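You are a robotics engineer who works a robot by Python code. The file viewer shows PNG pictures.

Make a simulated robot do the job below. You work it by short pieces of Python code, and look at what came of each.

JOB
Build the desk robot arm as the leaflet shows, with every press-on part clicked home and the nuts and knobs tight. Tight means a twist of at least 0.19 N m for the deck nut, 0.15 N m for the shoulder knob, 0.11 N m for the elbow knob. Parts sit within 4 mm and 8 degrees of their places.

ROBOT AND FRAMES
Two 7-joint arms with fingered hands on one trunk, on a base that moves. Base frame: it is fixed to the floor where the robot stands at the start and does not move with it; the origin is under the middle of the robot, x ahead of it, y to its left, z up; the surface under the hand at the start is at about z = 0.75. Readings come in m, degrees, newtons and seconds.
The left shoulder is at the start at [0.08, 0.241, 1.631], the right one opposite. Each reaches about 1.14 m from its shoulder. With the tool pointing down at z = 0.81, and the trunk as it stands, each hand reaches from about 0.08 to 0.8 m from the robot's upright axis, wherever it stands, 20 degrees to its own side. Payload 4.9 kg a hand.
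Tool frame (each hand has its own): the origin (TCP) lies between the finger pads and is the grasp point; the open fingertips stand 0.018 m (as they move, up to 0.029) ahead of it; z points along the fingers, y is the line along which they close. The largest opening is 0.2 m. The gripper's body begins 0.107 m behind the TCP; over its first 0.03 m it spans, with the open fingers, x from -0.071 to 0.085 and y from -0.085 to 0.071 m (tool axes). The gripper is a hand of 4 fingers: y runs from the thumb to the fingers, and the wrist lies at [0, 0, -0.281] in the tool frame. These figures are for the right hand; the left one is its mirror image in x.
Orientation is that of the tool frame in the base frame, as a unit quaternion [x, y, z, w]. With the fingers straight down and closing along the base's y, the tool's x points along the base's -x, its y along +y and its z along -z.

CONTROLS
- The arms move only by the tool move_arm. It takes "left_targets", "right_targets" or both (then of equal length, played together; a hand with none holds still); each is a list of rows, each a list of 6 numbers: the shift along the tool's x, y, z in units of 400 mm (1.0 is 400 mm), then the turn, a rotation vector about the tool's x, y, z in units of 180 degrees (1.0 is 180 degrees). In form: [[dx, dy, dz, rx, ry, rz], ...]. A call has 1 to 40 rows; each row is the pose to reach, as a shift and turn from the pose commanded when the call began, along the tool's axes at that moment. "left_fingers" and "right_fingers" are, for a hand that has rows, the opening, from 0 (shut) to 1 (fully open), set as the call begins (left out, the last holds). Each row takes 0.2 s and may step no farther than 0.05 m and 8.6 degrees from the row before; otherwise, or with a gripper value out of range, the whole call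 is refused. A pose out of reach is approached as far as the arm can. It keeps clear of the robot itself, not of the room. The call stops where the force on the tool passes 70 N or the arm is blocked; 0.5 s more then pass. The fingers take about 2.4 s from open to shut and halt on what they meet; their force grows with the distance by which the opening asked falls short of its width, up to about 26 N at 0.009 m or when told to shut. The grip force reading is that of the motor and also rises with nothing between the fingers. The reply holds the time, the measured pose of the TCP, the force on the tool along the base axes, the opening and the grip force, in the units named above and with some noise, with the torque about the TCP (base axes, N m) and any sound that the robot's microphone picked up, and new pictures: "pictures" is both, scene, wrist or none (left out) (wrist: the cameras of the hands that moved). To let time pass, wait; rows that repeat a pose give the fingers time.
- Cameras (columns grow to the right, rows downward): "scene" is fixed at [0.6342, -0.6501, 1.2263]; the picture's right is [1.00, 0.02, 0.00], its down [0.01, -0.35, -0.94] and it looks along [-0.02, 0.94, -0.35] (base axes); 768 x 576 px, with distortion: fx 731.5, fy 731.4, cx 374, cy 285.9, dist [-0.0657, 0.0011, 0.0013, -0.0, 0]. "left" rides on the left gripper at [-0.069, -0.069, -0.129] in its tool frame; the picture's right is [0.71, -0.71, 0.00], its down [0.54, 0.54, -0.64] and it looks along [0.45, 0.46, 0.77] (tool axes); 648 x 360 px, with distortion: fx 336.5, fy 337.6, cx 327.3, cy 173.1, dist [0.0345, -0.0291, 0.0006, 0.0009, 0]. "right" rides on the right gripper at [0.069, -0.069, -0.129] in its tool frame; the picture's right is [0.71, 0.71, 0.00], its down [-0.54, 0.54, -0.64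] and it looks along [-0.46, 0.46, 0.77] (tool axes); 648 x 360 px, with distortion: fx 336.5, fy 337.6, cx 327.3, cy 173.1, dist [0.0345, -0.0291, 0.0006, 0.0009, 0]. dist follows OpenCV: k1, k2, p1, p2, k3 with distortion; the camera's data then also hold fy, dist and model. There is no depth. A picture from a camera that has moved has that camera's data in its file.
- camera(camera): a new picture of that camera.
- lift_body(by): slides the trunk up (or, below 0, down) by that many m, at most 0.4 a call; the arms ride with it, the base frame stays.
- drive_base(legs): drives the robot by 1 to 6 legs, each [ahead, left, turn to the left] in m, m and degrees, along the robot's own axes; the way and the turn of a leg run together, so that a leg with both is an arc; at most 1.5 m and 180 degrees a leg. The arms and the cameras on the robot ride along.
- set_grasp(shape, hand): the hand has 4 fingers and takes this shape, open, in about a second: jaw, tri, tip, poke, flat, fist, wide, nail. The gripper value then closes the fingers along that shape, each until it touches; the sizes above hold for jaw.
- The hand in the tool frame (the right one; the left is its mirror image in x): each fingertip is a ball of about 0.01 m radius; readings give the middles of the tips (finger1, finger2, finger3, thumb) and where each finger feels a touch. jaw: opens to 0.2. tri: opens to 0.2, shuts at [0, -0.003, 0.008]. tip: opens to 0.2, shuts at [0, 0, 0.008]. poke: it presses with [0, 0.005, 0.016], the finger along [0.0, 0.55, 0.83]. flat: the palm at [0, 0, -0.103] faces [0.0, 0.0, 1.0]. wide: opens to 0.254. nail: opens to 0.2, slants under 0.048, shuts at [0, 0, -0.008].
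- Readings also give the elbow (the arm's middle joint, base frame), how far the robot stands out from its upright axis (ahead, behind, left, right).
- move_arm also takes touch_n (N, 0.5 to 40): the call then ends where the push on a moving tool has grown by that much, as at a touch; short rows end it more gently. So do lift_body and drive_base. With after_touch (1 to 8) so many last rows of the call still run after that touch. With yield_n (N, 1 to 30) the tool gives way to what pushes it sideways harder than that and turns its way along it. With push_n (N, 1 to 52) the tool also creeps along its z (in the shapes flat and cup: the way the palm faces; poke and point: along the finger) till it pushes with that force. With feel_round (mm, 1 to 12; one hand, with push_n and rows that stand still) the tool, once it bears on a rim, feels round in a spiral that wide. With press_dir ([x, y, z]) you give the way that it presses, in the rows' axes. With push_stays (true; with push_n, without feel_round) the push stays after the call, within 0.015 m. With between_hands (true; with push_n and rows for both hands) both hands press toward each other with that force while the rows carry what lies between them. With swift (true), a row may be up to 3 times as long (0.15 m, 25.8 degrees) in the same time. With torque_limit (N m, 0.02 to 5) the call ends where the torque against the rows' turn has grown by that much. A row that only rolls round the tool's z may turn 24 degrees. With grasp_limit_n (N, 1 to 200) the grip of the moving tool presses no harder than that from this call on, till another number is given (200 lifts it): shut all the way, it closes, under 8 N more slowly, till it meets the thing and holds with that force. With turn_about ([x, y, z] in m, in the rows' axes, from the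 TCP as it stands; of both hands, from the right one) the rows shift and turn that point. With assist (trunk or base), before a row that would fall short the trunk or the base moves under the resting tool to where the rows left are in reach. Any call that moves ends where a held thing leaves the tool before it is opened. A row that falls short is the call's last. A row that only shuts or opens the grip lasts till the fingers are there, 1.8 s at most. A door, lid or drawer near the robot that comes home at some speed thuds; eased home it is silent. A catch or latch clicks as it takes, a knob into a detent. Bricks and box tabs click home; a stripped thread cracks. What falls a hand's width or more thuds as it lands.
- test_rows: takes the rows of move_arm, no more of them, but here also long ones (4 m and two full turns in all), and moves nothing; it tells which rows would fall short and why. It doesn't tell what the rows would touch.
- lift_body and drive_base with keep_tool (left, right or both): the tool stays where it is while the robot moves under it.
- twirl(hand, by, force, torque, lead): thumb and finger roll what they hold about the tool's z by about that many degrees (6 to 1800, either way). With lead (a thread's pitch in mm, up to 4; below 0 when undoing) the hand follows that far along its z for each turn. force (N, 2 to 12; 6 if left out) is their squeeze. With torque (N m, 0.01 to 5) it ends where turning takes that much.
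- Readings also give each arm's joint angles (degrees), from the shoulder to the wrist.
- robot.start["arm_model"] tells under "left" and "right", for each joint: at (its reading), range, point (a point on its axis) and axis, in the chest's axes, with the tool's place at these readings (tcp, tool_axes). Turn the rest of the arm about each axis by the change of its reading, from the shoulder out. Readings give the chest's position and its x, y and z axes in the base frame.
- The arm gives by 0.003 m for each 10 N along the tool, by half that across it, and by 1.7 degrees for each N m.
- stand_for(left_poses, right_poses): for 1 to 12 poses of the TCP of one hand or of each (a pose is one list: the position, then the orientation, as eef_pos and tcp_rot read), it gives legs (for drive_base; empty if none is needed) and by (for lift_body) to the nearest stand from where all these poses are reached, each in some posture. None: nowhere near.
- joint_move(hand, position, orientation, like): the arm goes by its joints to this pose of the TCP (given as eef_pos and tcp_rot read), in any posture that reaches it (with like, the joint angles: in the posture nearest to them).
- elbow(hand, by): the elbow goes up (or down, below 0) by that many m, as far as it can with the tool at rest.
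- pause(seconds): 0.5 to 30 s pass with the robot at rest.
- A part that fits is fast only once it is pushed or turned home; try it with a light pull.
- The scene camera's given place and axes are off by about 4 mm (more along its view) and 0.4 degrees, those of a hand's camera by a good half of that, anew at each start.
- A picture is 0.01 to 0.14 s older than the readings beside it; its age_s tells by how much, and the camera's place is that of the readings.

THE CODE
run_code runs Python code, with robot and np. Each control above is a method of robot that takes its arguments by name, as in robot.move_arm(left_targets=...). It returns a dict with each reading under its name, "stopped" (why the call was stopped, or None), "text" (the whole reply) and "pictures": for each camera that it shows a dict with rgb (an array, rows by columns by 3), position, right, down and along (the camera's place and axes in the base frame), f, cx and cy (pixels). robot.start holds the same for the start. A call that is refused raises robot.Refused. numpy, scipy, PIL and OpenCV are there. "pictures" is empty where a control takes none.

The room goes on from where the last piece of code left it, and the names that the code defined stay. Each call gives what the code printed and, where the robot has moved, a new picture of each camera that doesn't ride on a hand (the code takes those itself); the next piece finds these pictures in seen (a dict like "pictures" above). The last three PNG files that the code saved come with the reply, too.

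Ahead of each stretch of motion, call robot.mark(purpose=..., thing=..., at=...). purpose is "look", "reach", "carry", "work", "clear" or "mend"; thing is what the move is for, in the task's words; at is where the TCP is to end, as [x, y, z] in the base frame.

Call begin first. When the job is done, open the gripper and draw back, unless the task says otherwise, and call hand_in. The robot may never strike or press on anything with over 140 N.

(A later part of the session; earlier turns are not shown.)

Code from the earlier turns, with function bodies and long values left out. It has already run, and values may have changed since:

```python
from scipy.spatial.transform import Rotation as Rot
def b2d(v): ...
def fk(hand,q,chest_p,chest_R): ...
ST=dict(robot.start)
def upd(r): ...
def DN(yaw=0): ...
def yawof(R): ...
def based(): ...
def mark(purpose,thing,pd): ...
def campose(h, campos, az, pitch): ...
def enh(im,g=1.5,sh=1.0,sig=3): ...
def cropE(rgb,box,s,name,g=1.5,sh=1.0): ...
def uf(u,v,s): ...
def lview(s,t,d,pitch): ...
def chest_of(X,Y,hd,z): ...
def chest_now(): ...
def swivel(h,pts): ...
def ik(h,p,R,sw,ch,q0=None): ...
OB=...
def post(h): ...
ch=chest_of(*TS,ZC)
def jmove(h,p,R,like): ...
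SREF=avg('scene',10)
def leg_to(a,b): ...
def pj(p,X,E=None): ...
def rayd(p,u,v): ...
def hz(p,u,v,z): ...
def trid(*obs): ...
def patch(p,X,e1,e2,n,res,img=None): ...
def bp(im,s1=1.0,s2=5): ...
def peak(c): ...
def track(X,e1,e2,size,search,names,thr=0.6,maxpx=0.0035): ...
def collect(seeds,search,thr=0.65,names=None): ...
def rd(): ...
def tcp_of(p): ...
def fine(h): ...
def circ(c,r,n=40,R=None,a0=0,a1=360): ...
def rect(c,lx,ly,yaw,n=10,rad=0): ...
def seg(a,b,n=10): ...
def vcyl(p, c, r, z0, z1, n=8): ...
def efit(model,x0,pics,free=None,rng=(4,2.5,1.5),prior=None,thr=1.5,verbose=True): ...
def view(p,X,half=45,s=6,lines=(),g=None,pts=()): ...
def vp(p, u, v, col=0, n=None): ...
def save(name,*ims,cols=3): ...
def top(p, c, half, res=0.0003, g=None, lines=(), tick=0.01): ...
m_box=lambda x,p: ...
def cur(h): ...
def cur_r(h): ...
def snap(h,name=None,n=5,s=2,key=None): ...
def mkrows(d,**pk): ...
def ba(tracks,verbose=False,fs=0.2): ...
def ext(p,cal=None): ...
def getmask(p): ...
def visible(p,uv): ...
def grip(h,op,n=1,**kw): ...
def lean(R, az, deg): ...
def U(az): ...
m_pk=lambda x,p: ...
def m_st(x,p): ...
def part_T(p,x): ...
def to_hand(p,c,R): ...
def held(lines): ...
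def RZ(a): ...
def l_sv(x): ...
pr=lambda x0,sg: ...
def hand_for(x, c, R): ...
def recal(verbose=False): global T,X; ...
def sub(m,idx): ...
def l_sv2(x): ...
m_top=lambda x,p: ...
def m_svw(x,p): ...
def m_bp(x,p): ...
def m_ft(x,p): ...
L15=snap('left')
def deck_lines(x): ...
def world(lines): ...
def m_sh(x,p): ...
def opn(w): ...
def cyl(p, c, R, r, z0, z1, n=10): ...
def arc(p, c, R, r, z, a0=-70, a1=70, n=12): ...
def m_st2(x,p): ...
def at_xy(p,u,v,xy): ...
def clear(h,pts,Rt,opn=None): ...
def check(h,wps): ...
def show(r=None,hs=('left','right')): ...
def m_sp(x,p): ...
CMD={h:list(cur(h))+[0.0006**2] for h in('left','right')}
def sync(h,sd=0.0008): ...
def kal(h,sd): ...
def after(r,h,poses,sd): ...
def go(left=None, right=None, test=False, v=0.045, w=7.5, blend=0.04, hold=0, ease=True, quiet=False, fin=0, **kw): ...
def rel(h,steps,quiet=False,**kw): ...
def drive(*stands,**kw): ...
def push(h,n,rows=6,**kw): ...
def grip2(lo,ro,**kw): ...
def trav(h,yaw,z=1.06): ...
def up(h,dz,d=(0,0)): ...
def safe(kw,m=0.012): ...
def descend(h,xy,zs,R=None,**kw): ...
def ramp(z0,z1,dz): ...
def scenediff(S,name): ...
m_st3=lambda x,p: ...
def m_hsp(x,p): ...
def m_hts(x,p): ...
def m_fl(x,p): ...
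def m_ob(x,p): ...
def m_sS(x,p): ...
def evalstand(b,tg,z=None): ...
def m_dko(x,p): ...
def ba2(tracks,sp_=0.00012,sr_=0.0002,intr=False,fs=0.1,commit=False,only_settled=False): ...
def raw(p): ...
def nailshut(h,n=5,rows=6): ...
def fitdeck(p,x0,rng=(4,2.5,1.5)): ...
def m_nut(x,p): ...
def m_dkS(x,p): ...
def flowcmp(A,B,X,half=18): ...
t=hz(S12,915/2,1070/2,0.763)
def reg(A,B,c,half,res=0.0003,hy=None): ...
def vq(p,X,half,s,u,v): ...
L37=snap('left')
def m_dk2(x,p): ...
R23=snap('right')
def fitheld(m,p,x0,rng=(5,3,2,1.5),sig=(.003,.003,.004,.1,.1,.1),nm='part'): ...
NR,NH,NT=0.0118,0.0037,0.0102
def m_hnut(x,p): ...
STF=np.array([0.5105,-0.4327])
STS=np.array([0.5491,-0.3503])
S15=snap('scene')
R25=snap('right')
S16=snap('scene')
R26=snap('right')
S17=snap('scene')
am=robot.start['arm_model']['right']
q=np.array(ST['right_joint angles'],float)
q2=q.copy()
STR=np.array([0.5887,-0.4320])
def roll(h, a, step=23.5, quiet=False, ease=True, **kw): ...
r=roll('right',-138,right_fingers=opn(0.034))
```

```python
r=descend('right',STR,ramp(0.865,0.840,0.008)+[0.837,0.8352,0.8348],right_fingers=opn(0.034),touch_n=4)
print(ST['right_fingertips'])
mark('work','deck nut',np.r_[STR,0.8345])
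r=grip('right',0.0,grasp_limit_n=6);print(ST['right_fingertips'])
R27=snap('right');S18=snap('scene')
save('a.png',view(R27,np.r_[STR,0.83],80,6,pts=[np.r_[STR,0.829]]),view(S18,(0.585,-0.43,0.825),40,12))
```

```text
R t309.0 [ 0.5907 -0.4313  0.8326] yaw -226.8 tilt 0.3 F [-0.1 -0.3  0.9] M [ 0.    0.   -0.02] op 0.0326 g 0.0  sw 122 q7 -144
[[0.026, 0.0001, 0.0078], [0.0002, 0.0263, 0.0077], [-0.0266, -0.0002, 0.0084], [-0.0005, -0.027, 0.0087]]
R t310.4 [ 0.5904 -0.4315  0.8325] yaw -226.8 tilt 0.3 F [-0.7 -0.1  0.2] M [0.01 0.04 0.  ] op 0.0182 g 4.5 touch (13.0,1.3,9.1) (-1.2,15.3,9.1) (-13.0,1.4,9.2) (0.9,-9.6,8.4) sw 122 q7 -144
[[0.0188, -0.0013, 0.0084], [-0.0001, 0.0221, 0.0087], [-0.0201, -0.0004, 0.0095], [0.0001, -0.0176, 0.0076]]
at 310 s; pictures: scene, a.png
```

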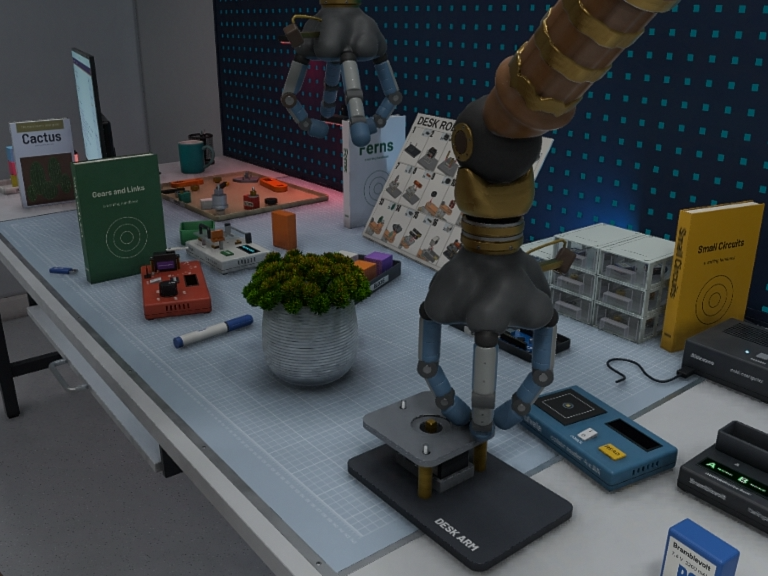

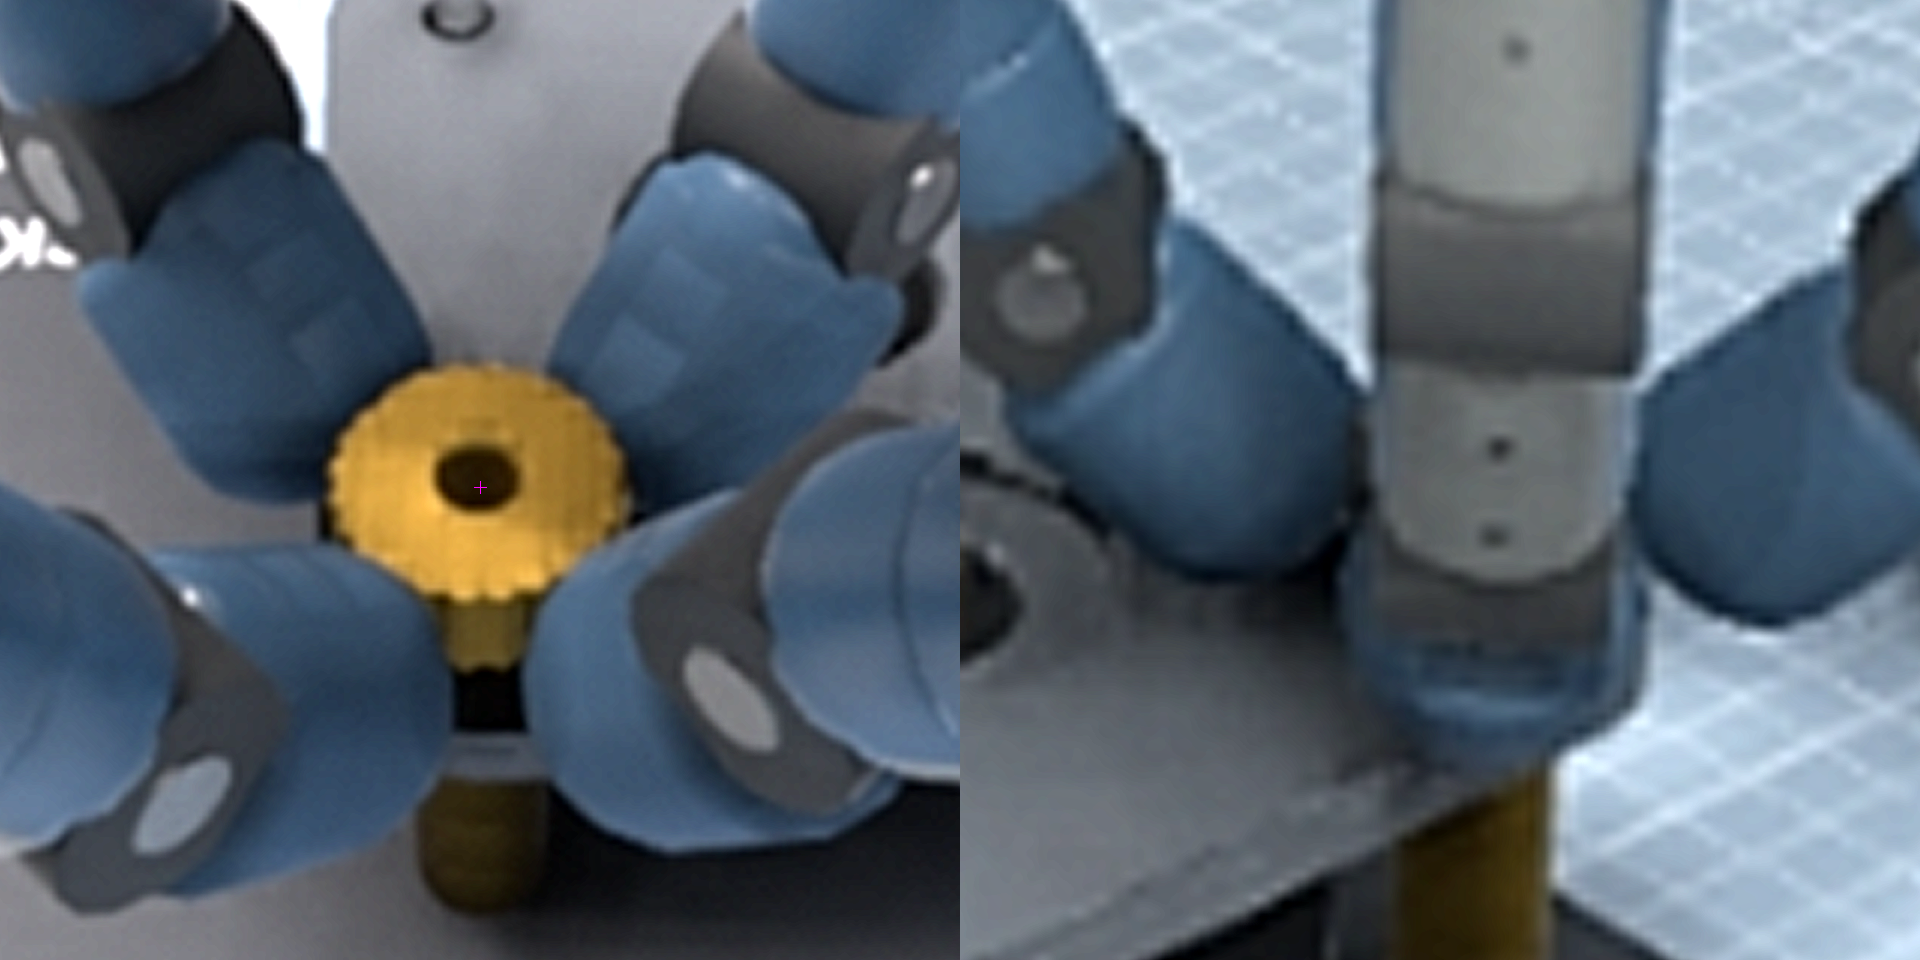

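```python
def tipc(h):
    T=np.array(ST[h+'_fingertips']);p,R=cur(h);c=np.array([(T[0,0]+T[2,0])/2,(T[1,1]+T[3,1])/2,0]);return (p+R.apply(c))[:2]
print(tipc('right'),CMD['right'][0])
sync('right');CMD['right'][1]=DN(yawof(CMD['right'][1]))*Rot.identity() if False else CMD['right'][1]
c=tipc('right');p=cur('right')[0]
r=rel('right',[np.r_[c-p[:2],0.001]]);print(tipc('right'),ST['right_fingertips'])
r=roll('right',280,torque_limit=0.1);print(tipc('right'),ST['right_joint angles'])
R28=snap('right');S19=snap('scene');print(flowcmp(SREF,S19,t))
save('a.png',view(R28,np.r_[STR,0.83],80,6,pts=[np.r_[STR,0.829]]),view(S19,(0.585,-0.43,0.825),40,12))
```

```text
[ 0.5883 -0.4325] [ 0.5901 -0.4315  0.8333]
R t311.1 [ 0.59   -0.4314  0.8351] yaw -226.8 tilt 0.2 F [ 2.8  1.9 -3. ] M [ 0.04 -0.    0.01] op 0.0188 g 7.1 touch (11.9,0.9,8.5) (-1.5,14.2,8.3) (-12.6,-0.7,9.1) (0.9,-11.0,8.4) sw 122 q7 -144
[ 0.5888 -0.4314] [[0.0186, -0.0011, 0.0088], [-0.0001, 0.0214, 0.0074], [-0.0201, -0.0004, 0.0095], [0.0002, -0.0197, 0.0082]]
  * turned : 280
R t314.1 [ 0.5879 -0.4309  0.8352] yaw -147.1 tilt 0.1 F [-2.3  4.6 -1.6] M [0.   0.05 0.02] op 0.017 g 5.8 touch (12.0,0.9,8.1) (-1.5,14.0,8.7) (-12.4,0.5,9.2) (0.6,-10.6,7.7) sw 45 q7 98
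[ 0.5884 -0.4326] [56.7, 36.4, -99.6, 111.7, 36.6, -101.7, 97.5]
(array([0.  , 0.08], dtype=float32), 0.978)
at 314 s; pictures: scene, a.png
```

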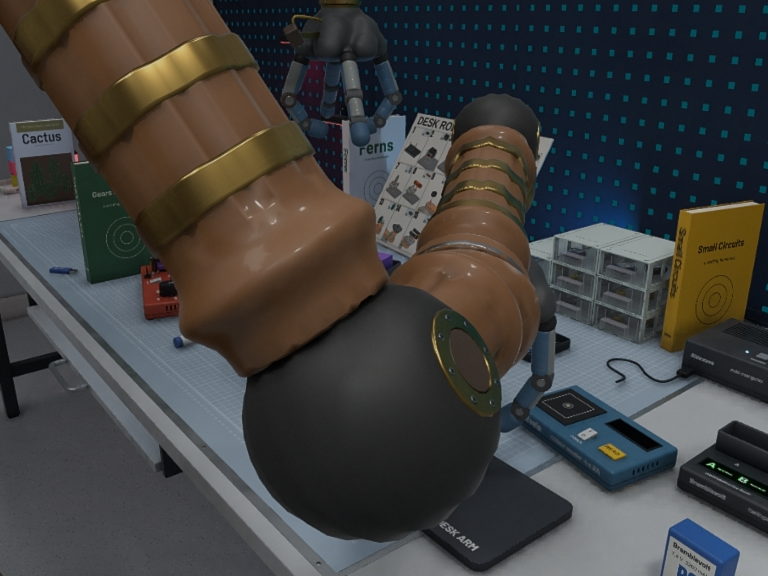

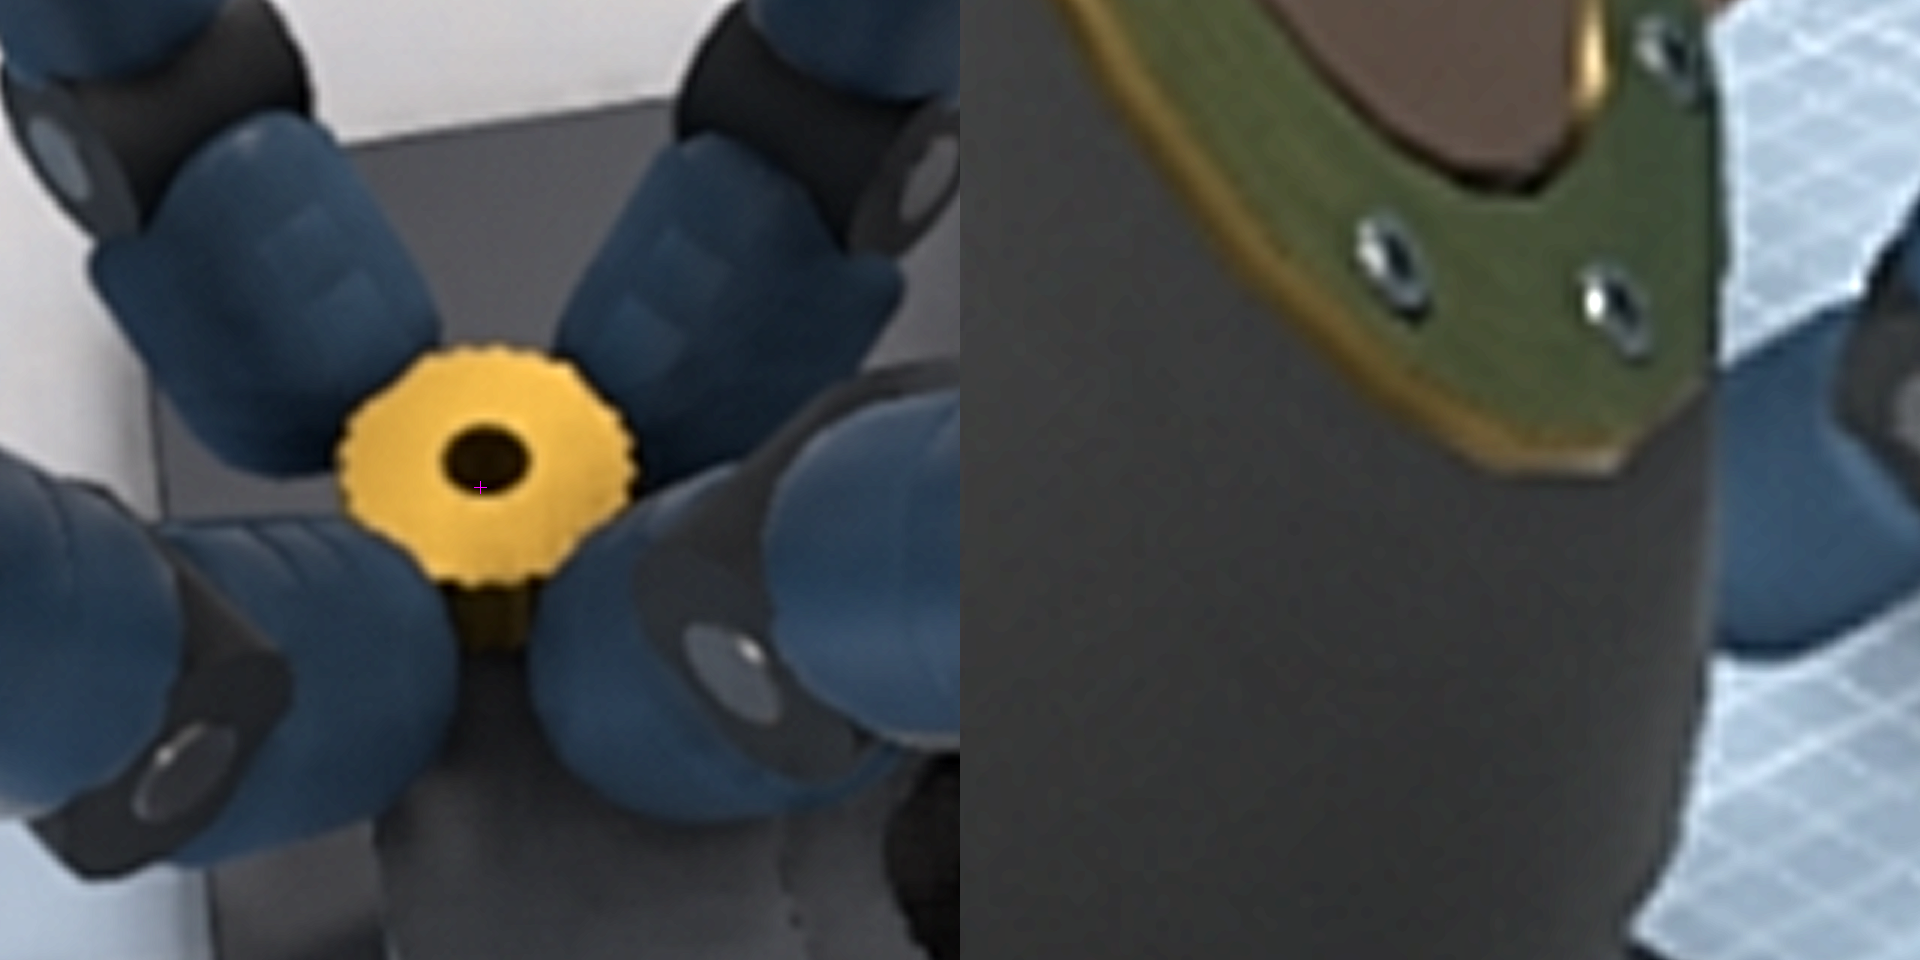

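```python
def m_nt(x,p):
    c=np.array(x[:3]);I=Rot.identity();A=lambda z,a0,a1,n: arc(p,c,I,NR,z,a0,a1,n)
    return [A(0,160,200,6),A(0,70,105,6),A(0,255,290,6),A(0,-14,14,4),circ(c,0.0035,16),A(-NT,-12,12,4)]
def nutz(p,xy,z0):
    x=efit(m_nt,np.r_[xy,z0],[p],rng=(5,3,2,1.5),verbose=False);u=pj(p,x[None])[0];print('nut free',x.round(4),'on axis',at_xy(p,*u,xy).round(4));return x
STR=np.array([0.5886,-0.4323])
xs=[nutz(p,STR,z) for p,z in((R25,.8304),(R26,0.829),(R27,0.829),(R28,0.830))]
save('a.png',*[view(p,np.r_[STR,0.828],40,7,lines=m_nt(x,p)) for p,x in zip((R26,R27,R28),xs[1:])])
print(cur('right')[0],ST['right_eef_pos'],b2d(ST['right_eef_pos']))
```

```text
nut free [ 0.587  -0.4338  0.8338] on axis [ 0.5885 -0.4322  0.8309]
nut free [ 0.5861 -0.4343  0.833 ] on axis [ 0.5886 -0.4323  0.8287]
nut free [ 0.5891 -0.4323  0.8309] on axis [ 0.5886 -0.4323  0.8303]
nut free [ 0.5884 -0.4311  0.8339] on axis [ 0.5881 -0.4322  0.8323]
[ 0.5879 -0.4309  0.8352] [0.7287, 0.0262, 0.8364] [ 0.5878 -0.4315  0.8364]
at 314 s; pictures: a.png
```

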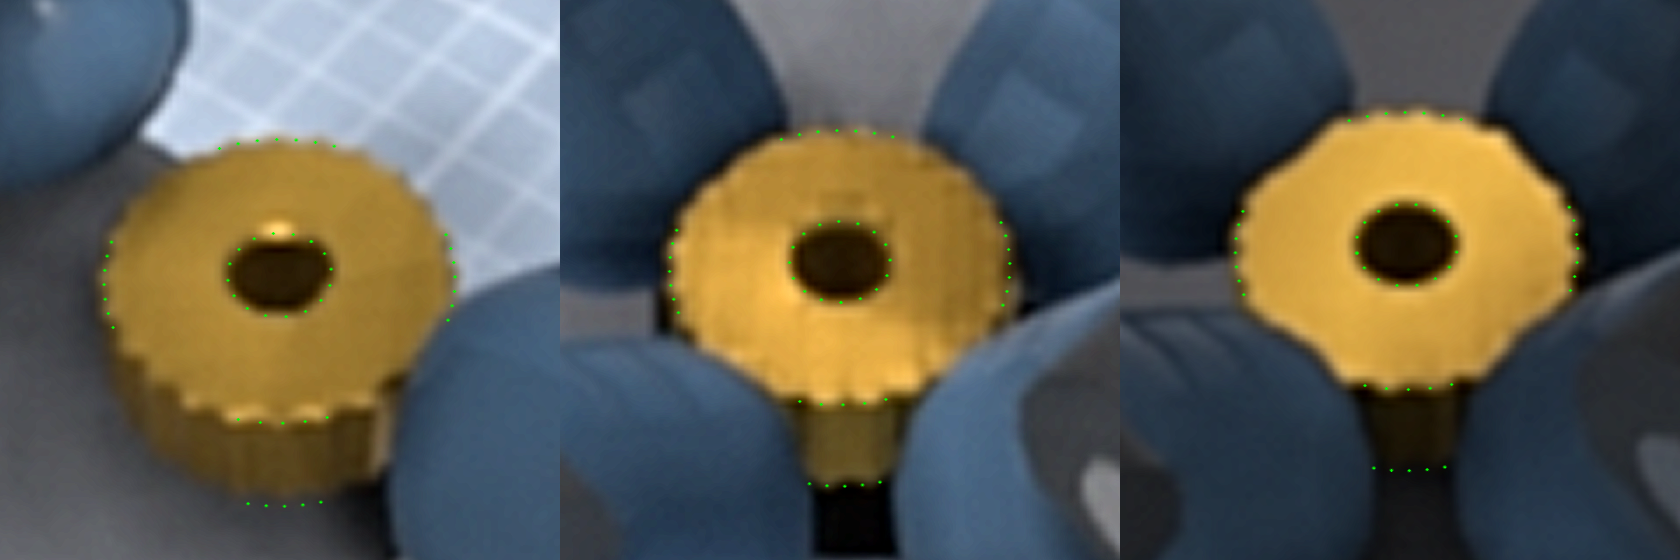

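```python
r=grip('right',opn(0.031))
print(CMD['right'][0],cur('right')[0])
r=roll('right',-236);print(ST['right_joint angles'])
R29=snap('right');S20=snap('scene')
x=nutz(R29,STR,0.829)
save('a.png',view(R29,np.r_[STR,0.83],60,5,pts=[np.r_[STR,0.829]]),view(S17,(0.585,-0.43,0.825),25,12),view(S20,(0.585,-0.43,0.825),25,12))
```

```text
R t316.3 [ 0.5878 -0.4311  0.8353] yaw -147.2 tilt 0.0 F [-0.4  1.2 -0.3] M [ 0.03 -0.03  0.01] op 0.0311 g 0.1  sw 45 q7 98
[ 0.5883 -0.4325  0.8335] [ 0.5878 -0.4311  0.8353]
  * turned : -236
R t319.0 [ 0.5886 -0.4311  0.8357] yaw 89.5 tilt 0.5 F [0.6 0.6 0.3] M [-0.01  0.01  0.  ] op 0.0312 g 0.0  sw 110 q7 -104
[33.0, 83.7, -128.5, 112.1, 66.2, -58.3, -104.5]
nut free [ 0.5911 -0.4341  0.8345] on axis [ 0.5889 -0.432   0.8301]
at 319 s; pictures: scene, a.png
```

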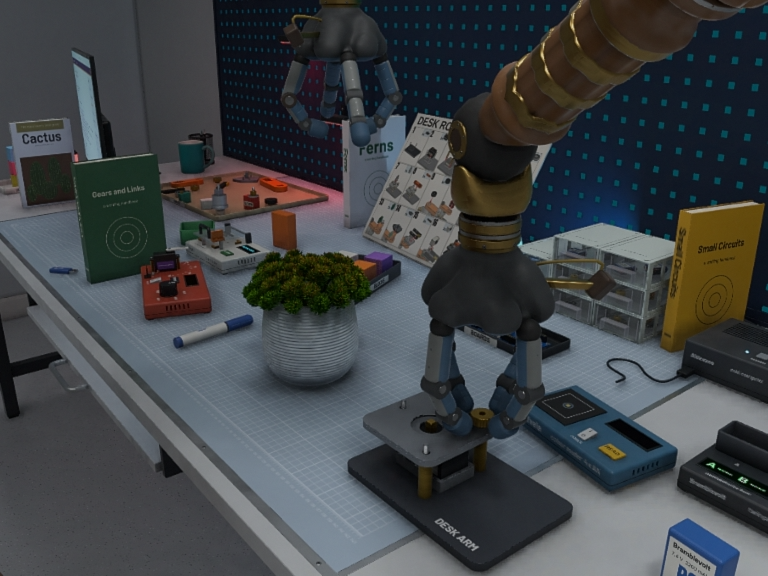

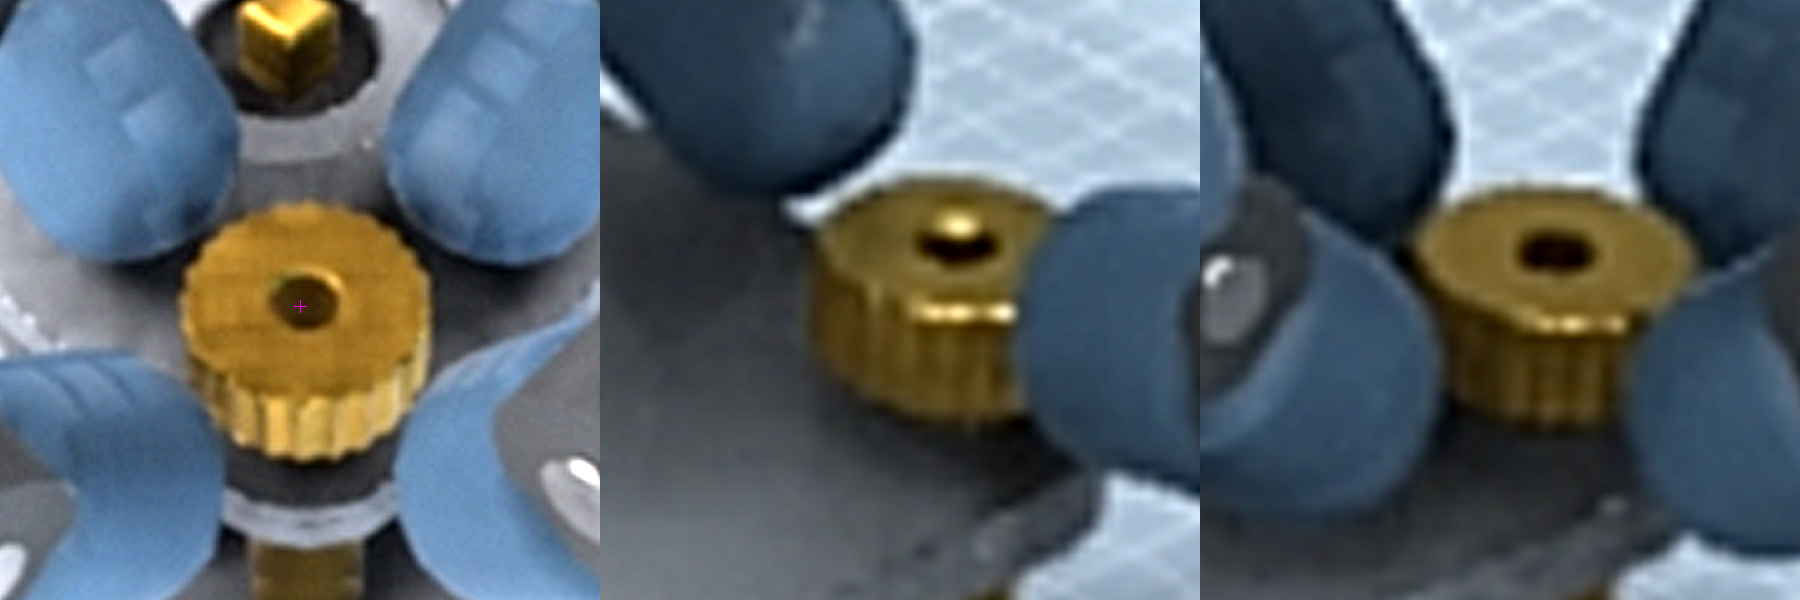

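```python
def rollrows(a,step=23.5,first=None):
    n=int(np.ceil(abs(a)/step))+1;w=np.ones(n)
    if n>=3: w[0]=.33;w[-1]=.67
    return np.cumsum(w)/w.sum()*a
def turn(h,a,fingers=None,shift=None,step=23.5,pre=1,post_=0,**kw):
    A=rollrows(a,step);q0=ST[h+'_joint angles'][6];p0,R0=CMD[h][:2];y0=yawof(cur(h)[1]);s=np.zeros(3) if shift is None else R0.inv().apply(shift)/0.4
    rows=([[0]*6]*pre if fingers is not None else [])+[[*map(float,s),0,0,float(x/180)] for x in list(A)+[A[-1]]*post_]
    if fingers is not None: kw[h+'_fingers']=fingers
    r=upd(robot.move_arm(**{h+'_targets':rows},**kw));d=a
    if r['stopped']:
        d=(y0-yawof(cur(h)[1]));dq=ST[h+'_joint angles'][6]-q0;d=d+360*np.round((dq-d)/360)
    CMD[h][1]=R0*RZ(d)
    if shift is not None: CMD[h][0]=p0+shift
    show(r,(h,));print('    turned %.0f'%d);r=dict(r);r['turned']=d;return r
def nut_scene(S,xy,z0):
    m=lambda x,p:[arc(p,np.r_[x[:3]],Rot.identity(),NR,0,150,210,10),circ(x[:3],0.0035,16),arc(p,np.r_[x[:3]],Rot.identity(),NR,-NT,-25,25,8)]
    x=efit(m,np.r_[xy,z0],[S],free=[0,2],rng=(2,1.5,1),verbose=False);return at_xy(S,*pj(S,x[None])[0],xy)[2]
print([round(nut_scene(S,STR,z),5) for S,z in((S16,.830),(S17,.829),(S20,.828))])
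zn=0.828
for i in range(2):
    r=turn('right',270,fingers=0.0,grasp_limit_n=6,torque_limit=0.1)
    if r['stopped']: break
    c=tipc('right');p=cur('right')[0]
    r=turn('right',-270,fingers=opn(0.030),shift=np.array([0,0,-0.0005]))
    S=snap('scene');zn=nut_scene(S,STR,zn-0.0008);print('nut z',round(zn,5),flowcmp(SREF,S,t))
save('a.png',view(S20,(0.585,-0.43,0.825),25,12),view(S,(0.585,-0.43,0.825),25,12))
```

```text
[np.float64(0.83117), np.float64(0.83031), np.float64(0.82968)]
R t322.8 [ 0.587  -0.4324  0.835 ] yaw -181.1 tilt 0.0 F [ 0.5 -0.3  0.6] M [-0.03 -0.05  0.05] op 0.0201 g 5.1 touch (13.0,1.0,9.0) (-0.2,12.6,8.4) (-11.5,0.0,8.1) (0.8,-11.9,7.4) sw 34 q7 123
    turned 270
R t326.9 [ 0.5873 -0.4316  0.8345] yaw 89.6 tilt 0.4 F [ 0.5  0.2 -0.1] M [ 0.   -0.01 -0.02] op 0.0289 g 0.1  sw 111 q7 -105
    turned -270
nut z 0.82878 (array([-0.02,  0.02], dtype=float32), 0.996)
R t330.3 [ 0.5883 -0.4323  0.8348] yaw -181.3 tilt 0.1 F [-0.6 -2.3 -0.6] M [-0.01 -0.    0.04] op 0.02 g 6.5 touch (11.8,0.3,7.7) (0.5,13.3,8.7) (-12.0,0.5,8.3) (-1.3,-11.7,7.8) sw 35 q7 124
    turned 270
R t334.3 [ 0.5884 -0.433   0.8351] yaw 89.3 tilt 0.5 F [0.5 0.3 0.7] M [-0.02  0.   -0.02] op 0.0291 g 0.1  sw 111 q7 -104
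    turned -270
nut z 0.82816 (array([-0.03,  0.  ], dtype=float32), 0.996)
at 334 s; pictures: scene, a.png
```

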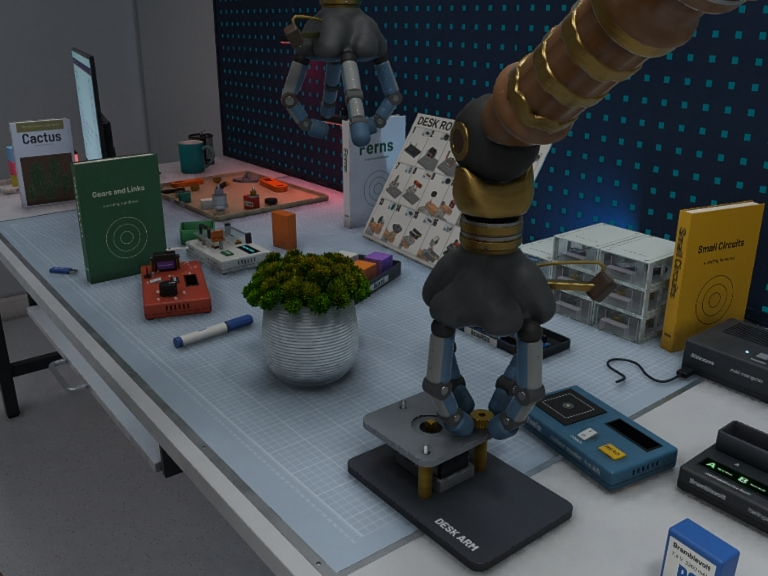

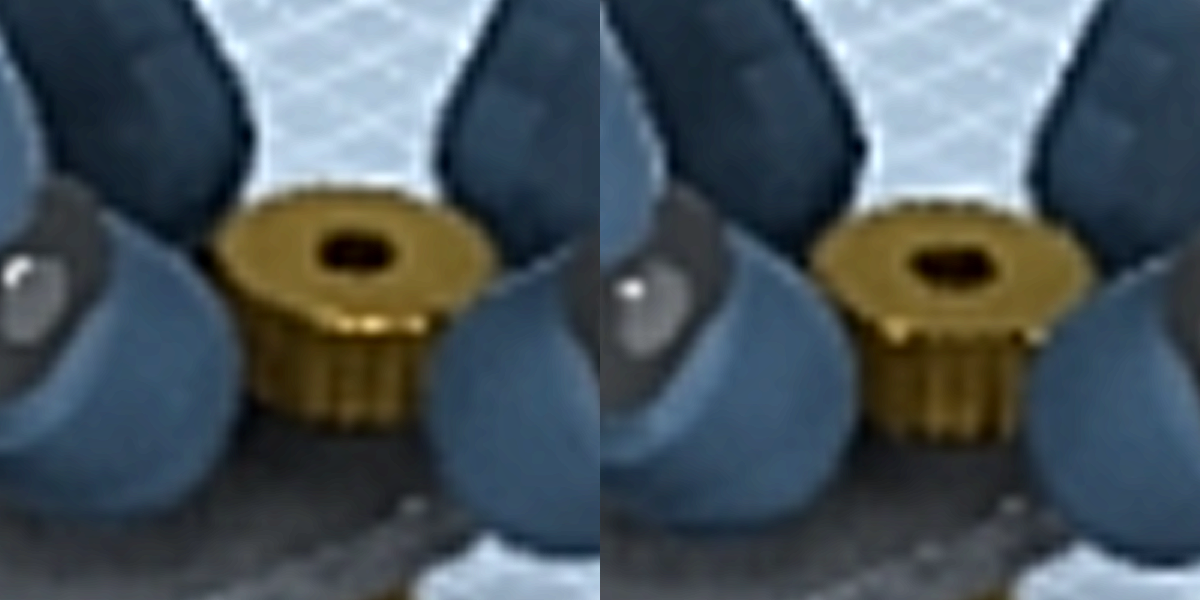

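```python
for i in range(6):
    r=turn('right',270,fingers=0.0,grasp_limit_n=6,torque_limit=0.1)
    if r['stopped']: break
    dz=-0.0005 if cur('right')[0][2]>0.8342 else 0
    r=turn('right',-270,fingers=opn(0.030),shift=np.array([0,0,dz]))
    S=snap('scene');z2=nut_scene(S,STR,zn-0.0007);fl=flowcmp(SREF,S,t);print('nut z',round(z2,5),fl)
    ok=zn-z2>0.0004 and np.abs(fl[0]).max()<0.4;zn=z2
    if not ok: break
R30=snap('right');S21=snap('scene')
save('a.png',view(R30,np.r_[STR,0.825],60,6),view(S21,(0.585,-0.43,0.825),30,12))
```

```text
R t337.8 [ 0.5878 -0.4322  0.8341] yaw -181.6 tilt 0.1 F [ 0.5 -1.7  0.4] M [-0.01 -0.01  0.05] op 0.018 g 5.9 touch (11.4,-0.5,9.0) (1.1,11.8,8.3) (-11.6,-0.1,7.5) (0.8,-11.8,8.1) sw 35 q7 124
    turned 270
R t342.0 [ 0.5884 -0.4315  0.8345] yaw 89.4 tilt 0.4 F [0.  0.2 0.4] M [-0.03 -0.02  0.02] op 0.0293 g 0.1  sw 112 q7 -104
    turned -270
nut z 0.82749 (array([-0.03,  0.01], dtype=float32), 0.996)
R t345.9 [ 0.5878 -0.4312  0.8346] yaw -181.0 tilt 0.3 F [0.3 0.9 0.4] M [ 0.03 -0.01  0.05] op 0.0203 g 5.8 touch (11.4,-1.6,8.4) (0.5,12.4,7.8) (-12.7,0.1,8.2) (-0.9,-11.0,8.2) sw 36 q7 125
    turned 270
R t350.0 [ 0.5889 -0.432   0.8347] yaw 89.3 tilt 0.5 F [ 0.1 -1.  -0.2] M [0.02 0.04 0.03] op 0.0297 g 0.0  sw 112 q7 -104
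    turned -270
nut z 0.82718 (array([-0.01,  0.01], dtype=float32), 0.996)
at 350 s; pictures: scene, a.png
```

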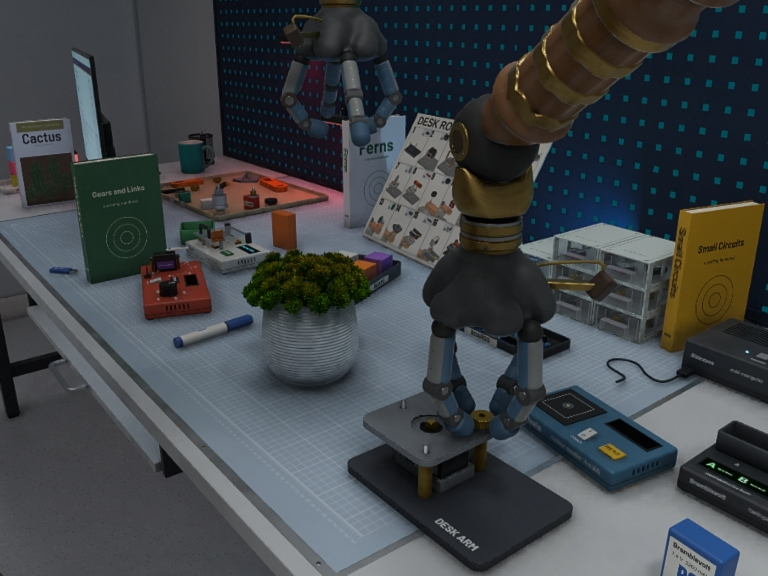

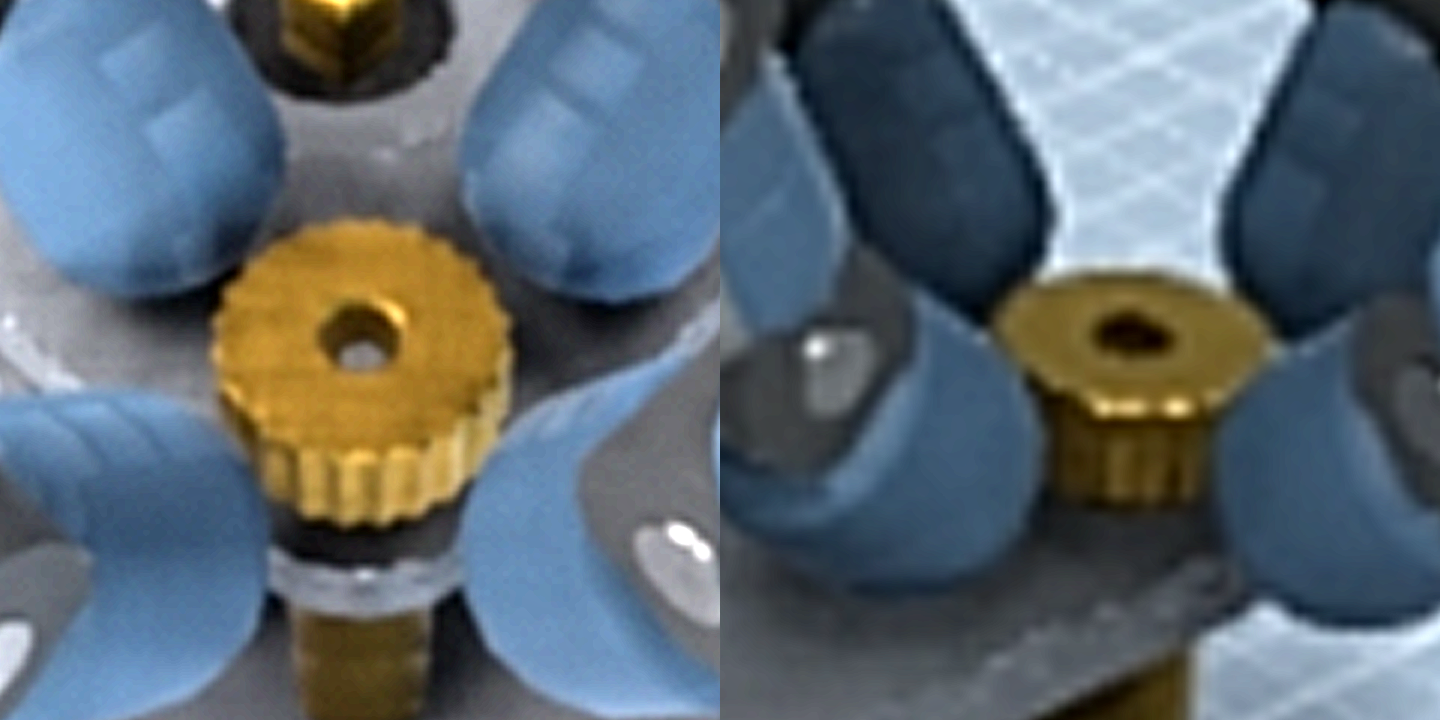

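```python
I0=Rot.identity()
mm=lambda x,p:[arc(p,np.r_[x[:3]],I0,0.0039,0,-110,110,12)]
for xy in(STR,STF):
    x=efit(mm,np.r_[xy,0.8137],[S15],free=[0,2],rng=(2,1.5,1),verbose=False);print('deck z',at_xy(S15,*pj(S15,x[None])[0],xy).round(4))
print(CMD['right'][0],cur('right')[0])
ln=lambda z:[arc(S21,np.r_[STR,z],I0,NR,0,0,360,30),arc(S21,np.r_[STR,z],I0,NR,-NT,-60,60,10)]
save('a.png',view(S15,(0.585,-0.43,0.82),25,12,lines=[circ(np.r_[STR,0.8137],0.0039,12),circ(np.r_[STR,0.8137],NR,24)]),view(S21,(0.585,-0.43,0.82),25,12,lines=[circ(np.r_[STR,0.8137],NR,24)]),view(S21,(0.585,-0.43,0.82),25,12,lines=ln(0.8272)),
 view(R29,np.r_[STR,0.827],40,7.5),view(R30,np.r_[STR,0.827],40,7.5,lines=[circ(np.r_[STR,0.823],0.0022,12),circ(np.r_[STR,0.8272],0.0037,12),circ(np.r_[STR,0.8137],NR,24)]))
```

```text
deck z [ 0.5882 -0.4318  0.814 ]
deck z [ 0.5112 -0.4333  0.8139]
[ 0.5883 -0.4325  0.832 ] [ 0.5889 -0.432   0.8347]
at 350 s; pictures: a.png
```

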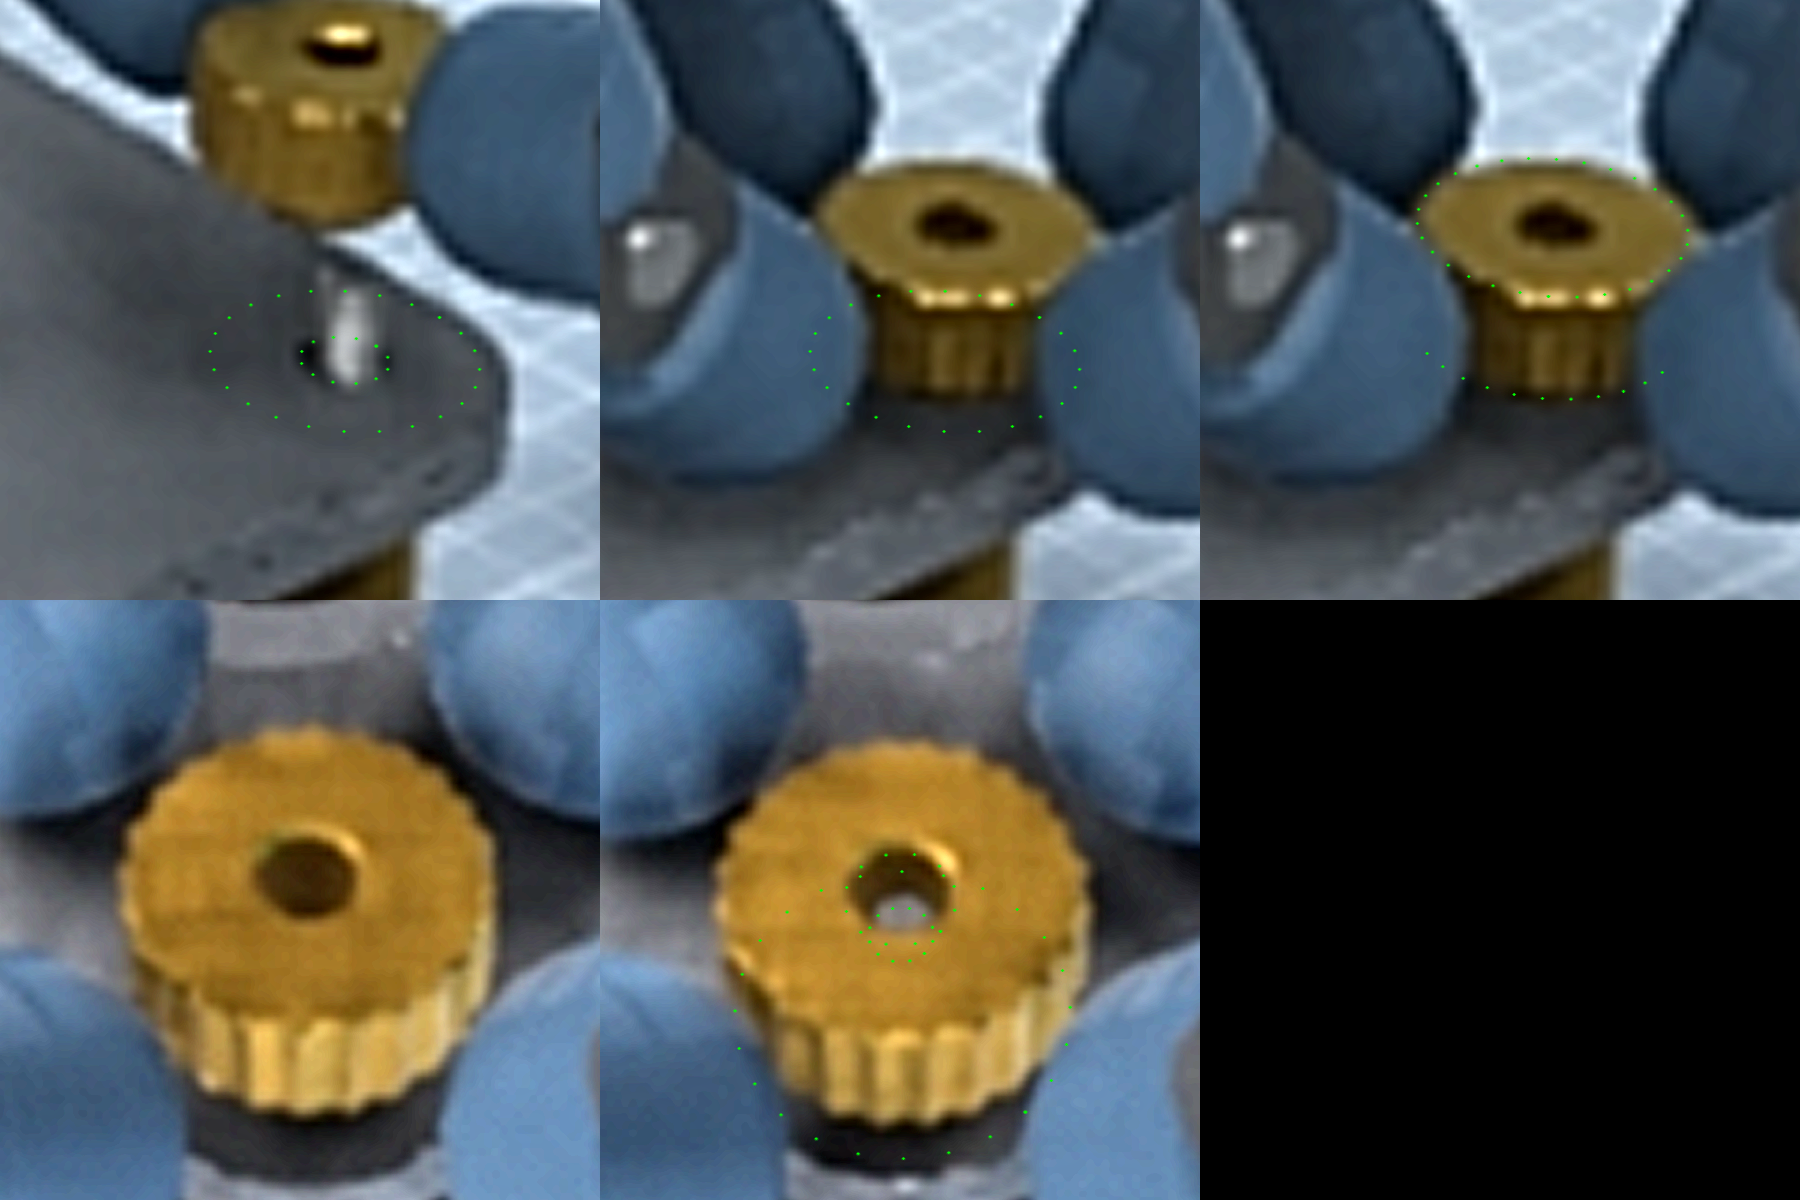

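```python
r=turn('right',270,fingers=0.0,grasp_limit_n=10,torque_limit=0.1,shift=np.array([0,0,-0.0007]))
R31=snap('right')
if not r['stopped']:
    r=turn('right',-270,fingers=opn(0.031))
    S=snap('scene');zn=nut_scene(S,STR,zn-0.0007);print('nut z',round(zn,5),flowcmp(SREF,S,t))
R32=snap('right')
save('a.png',*[view(p,np.r_[STR,0.826],36,8) for p in(R30,R31,R32)])
```

```text
STOPPED: stopped in row 8 (right hand): the torque grew by the amount asked; the commanded pose is now the measured one
R t352.5 [ 0.5878 -0.4326  0.8355] yaw -36.7 tilt 0.3 F [1.5 0.5 0.1] M [-0.01 -0.    0.08] op 0.0196 g 9.8 touch (12.1,2.0,8.1) (-2.7,11.2,7.5) (-12.2,-3.1,7.7) (0.4,-13.0,8.6) sw 81 q7 8
    turned 126
at 352 s; pictures: scene, a.png
```

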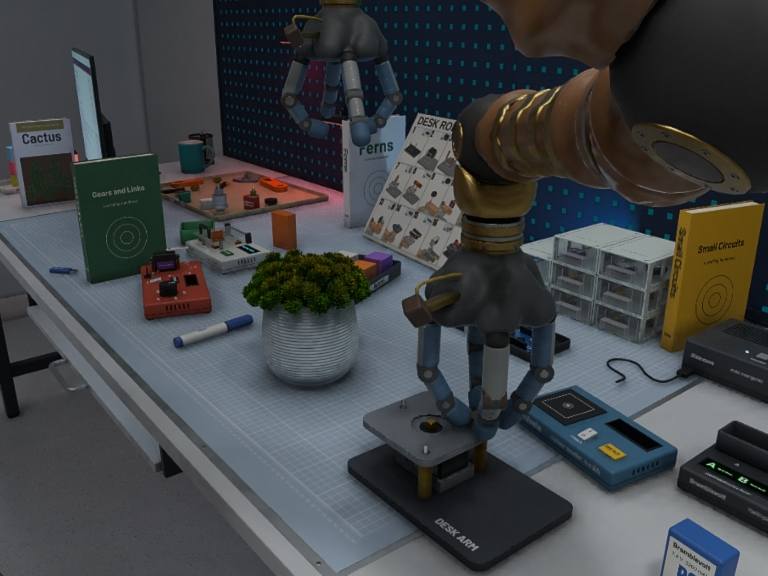

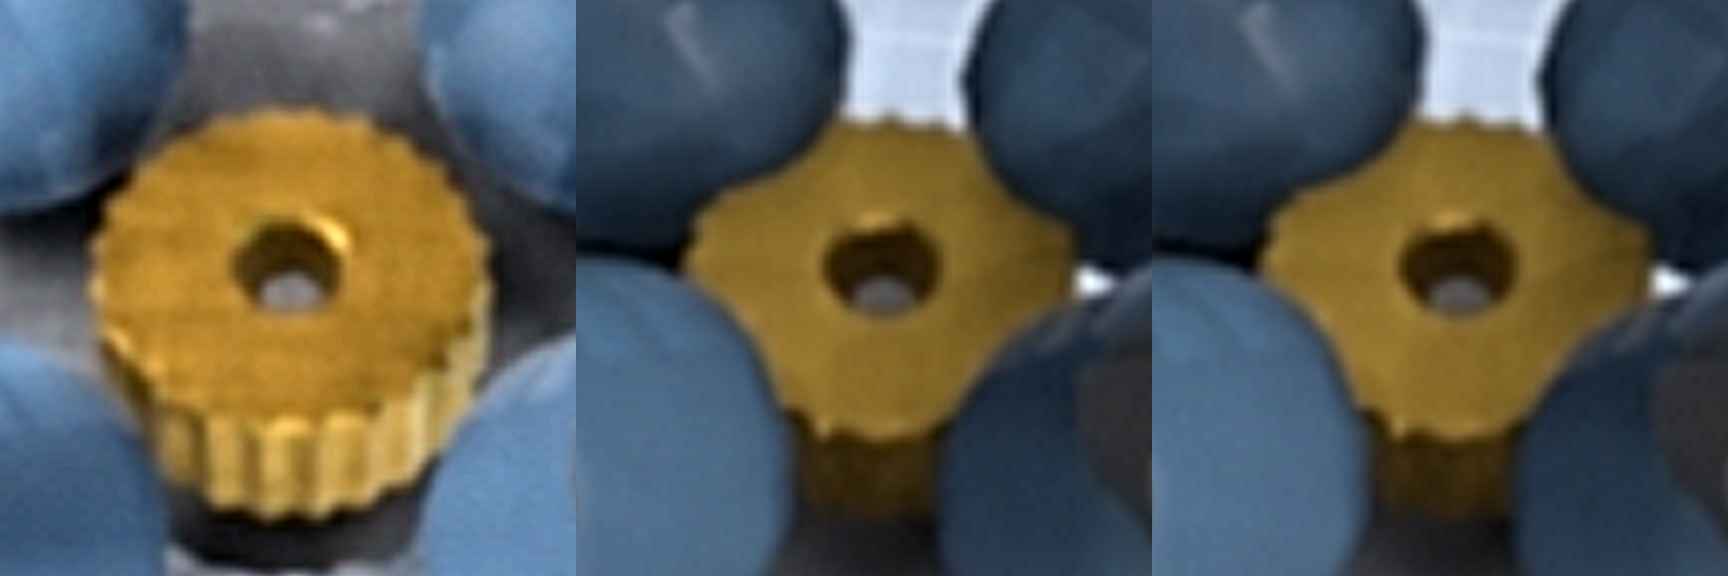

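```python
sync('right')
def Mz(h,n=1):
    return ST[h+'_moment'][2]
def slowturn(h,a,step=2.5,**kw):
    n=int(np.ceil(a/step));q0=ST[h+'_joint angles'][6];R0=CMD[h][1];y0=yawof(cur(h)[1])
    r=upd(robot.move_arm(**{h+'_targets':[[0,0,0,0,0,float(a*(i+1)/n/180)] for i in range(n)]},**kw));d=(y0-yawof(cur(h)[1])+180)%360-180
    if r['stopped']: sync(h)
    else: CMD[h][1]=R0*RZ(a)
    show(r,(h,));print('    turned %.1f'%d);return r
r=grip('right',0.0,grasp_limit_n=20)
r=slowturn('right',40,torque_limit=0.12)
R33=snap('right');S22=snap('scene');print(flowcmp(SREF,S22,t))
save('a.png',*[view(p,np.r_[STR,0.826],36,8) for p in(R31,R33)])
```

```text
R t353.2 [ 0.5879 -0.4327  0.8353] yaw -36.8 tilt 0.3 F [ 1.  -1.5  0.1] M [ 0.02  0.01 -0.03] op 0.0201 g 13.8 touch (12.1,1.1,8.0) (-1.3,11.0,7.4) (-12.1,-1.9,8.4) (-0.1,-13.6,7.9) sw 81 q7 8
STOPPED: stopped in row 6 (right hand): the torque grew by the amount asked; the commanded pose is now the measured one
R t355.2 [ 0.5891 -0.432   0.8338] yaw -48.1 tilt 0.6 F [ 0.9 -3.2  0.1] M [-0.01 -0.04  0.19] op 0.0203 g 20.4 touch (13.4,-1.1,8.0) (-0.1,12.5,7.3) (-11.4,-0.9,6.9) (1.3,-13.0,7.8) sw 78 q7 18
    turned 11.3
(array([-0.04,  0.03], dtype=float32), 0.992)
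at 355 s; pictures: scene, a.png
```

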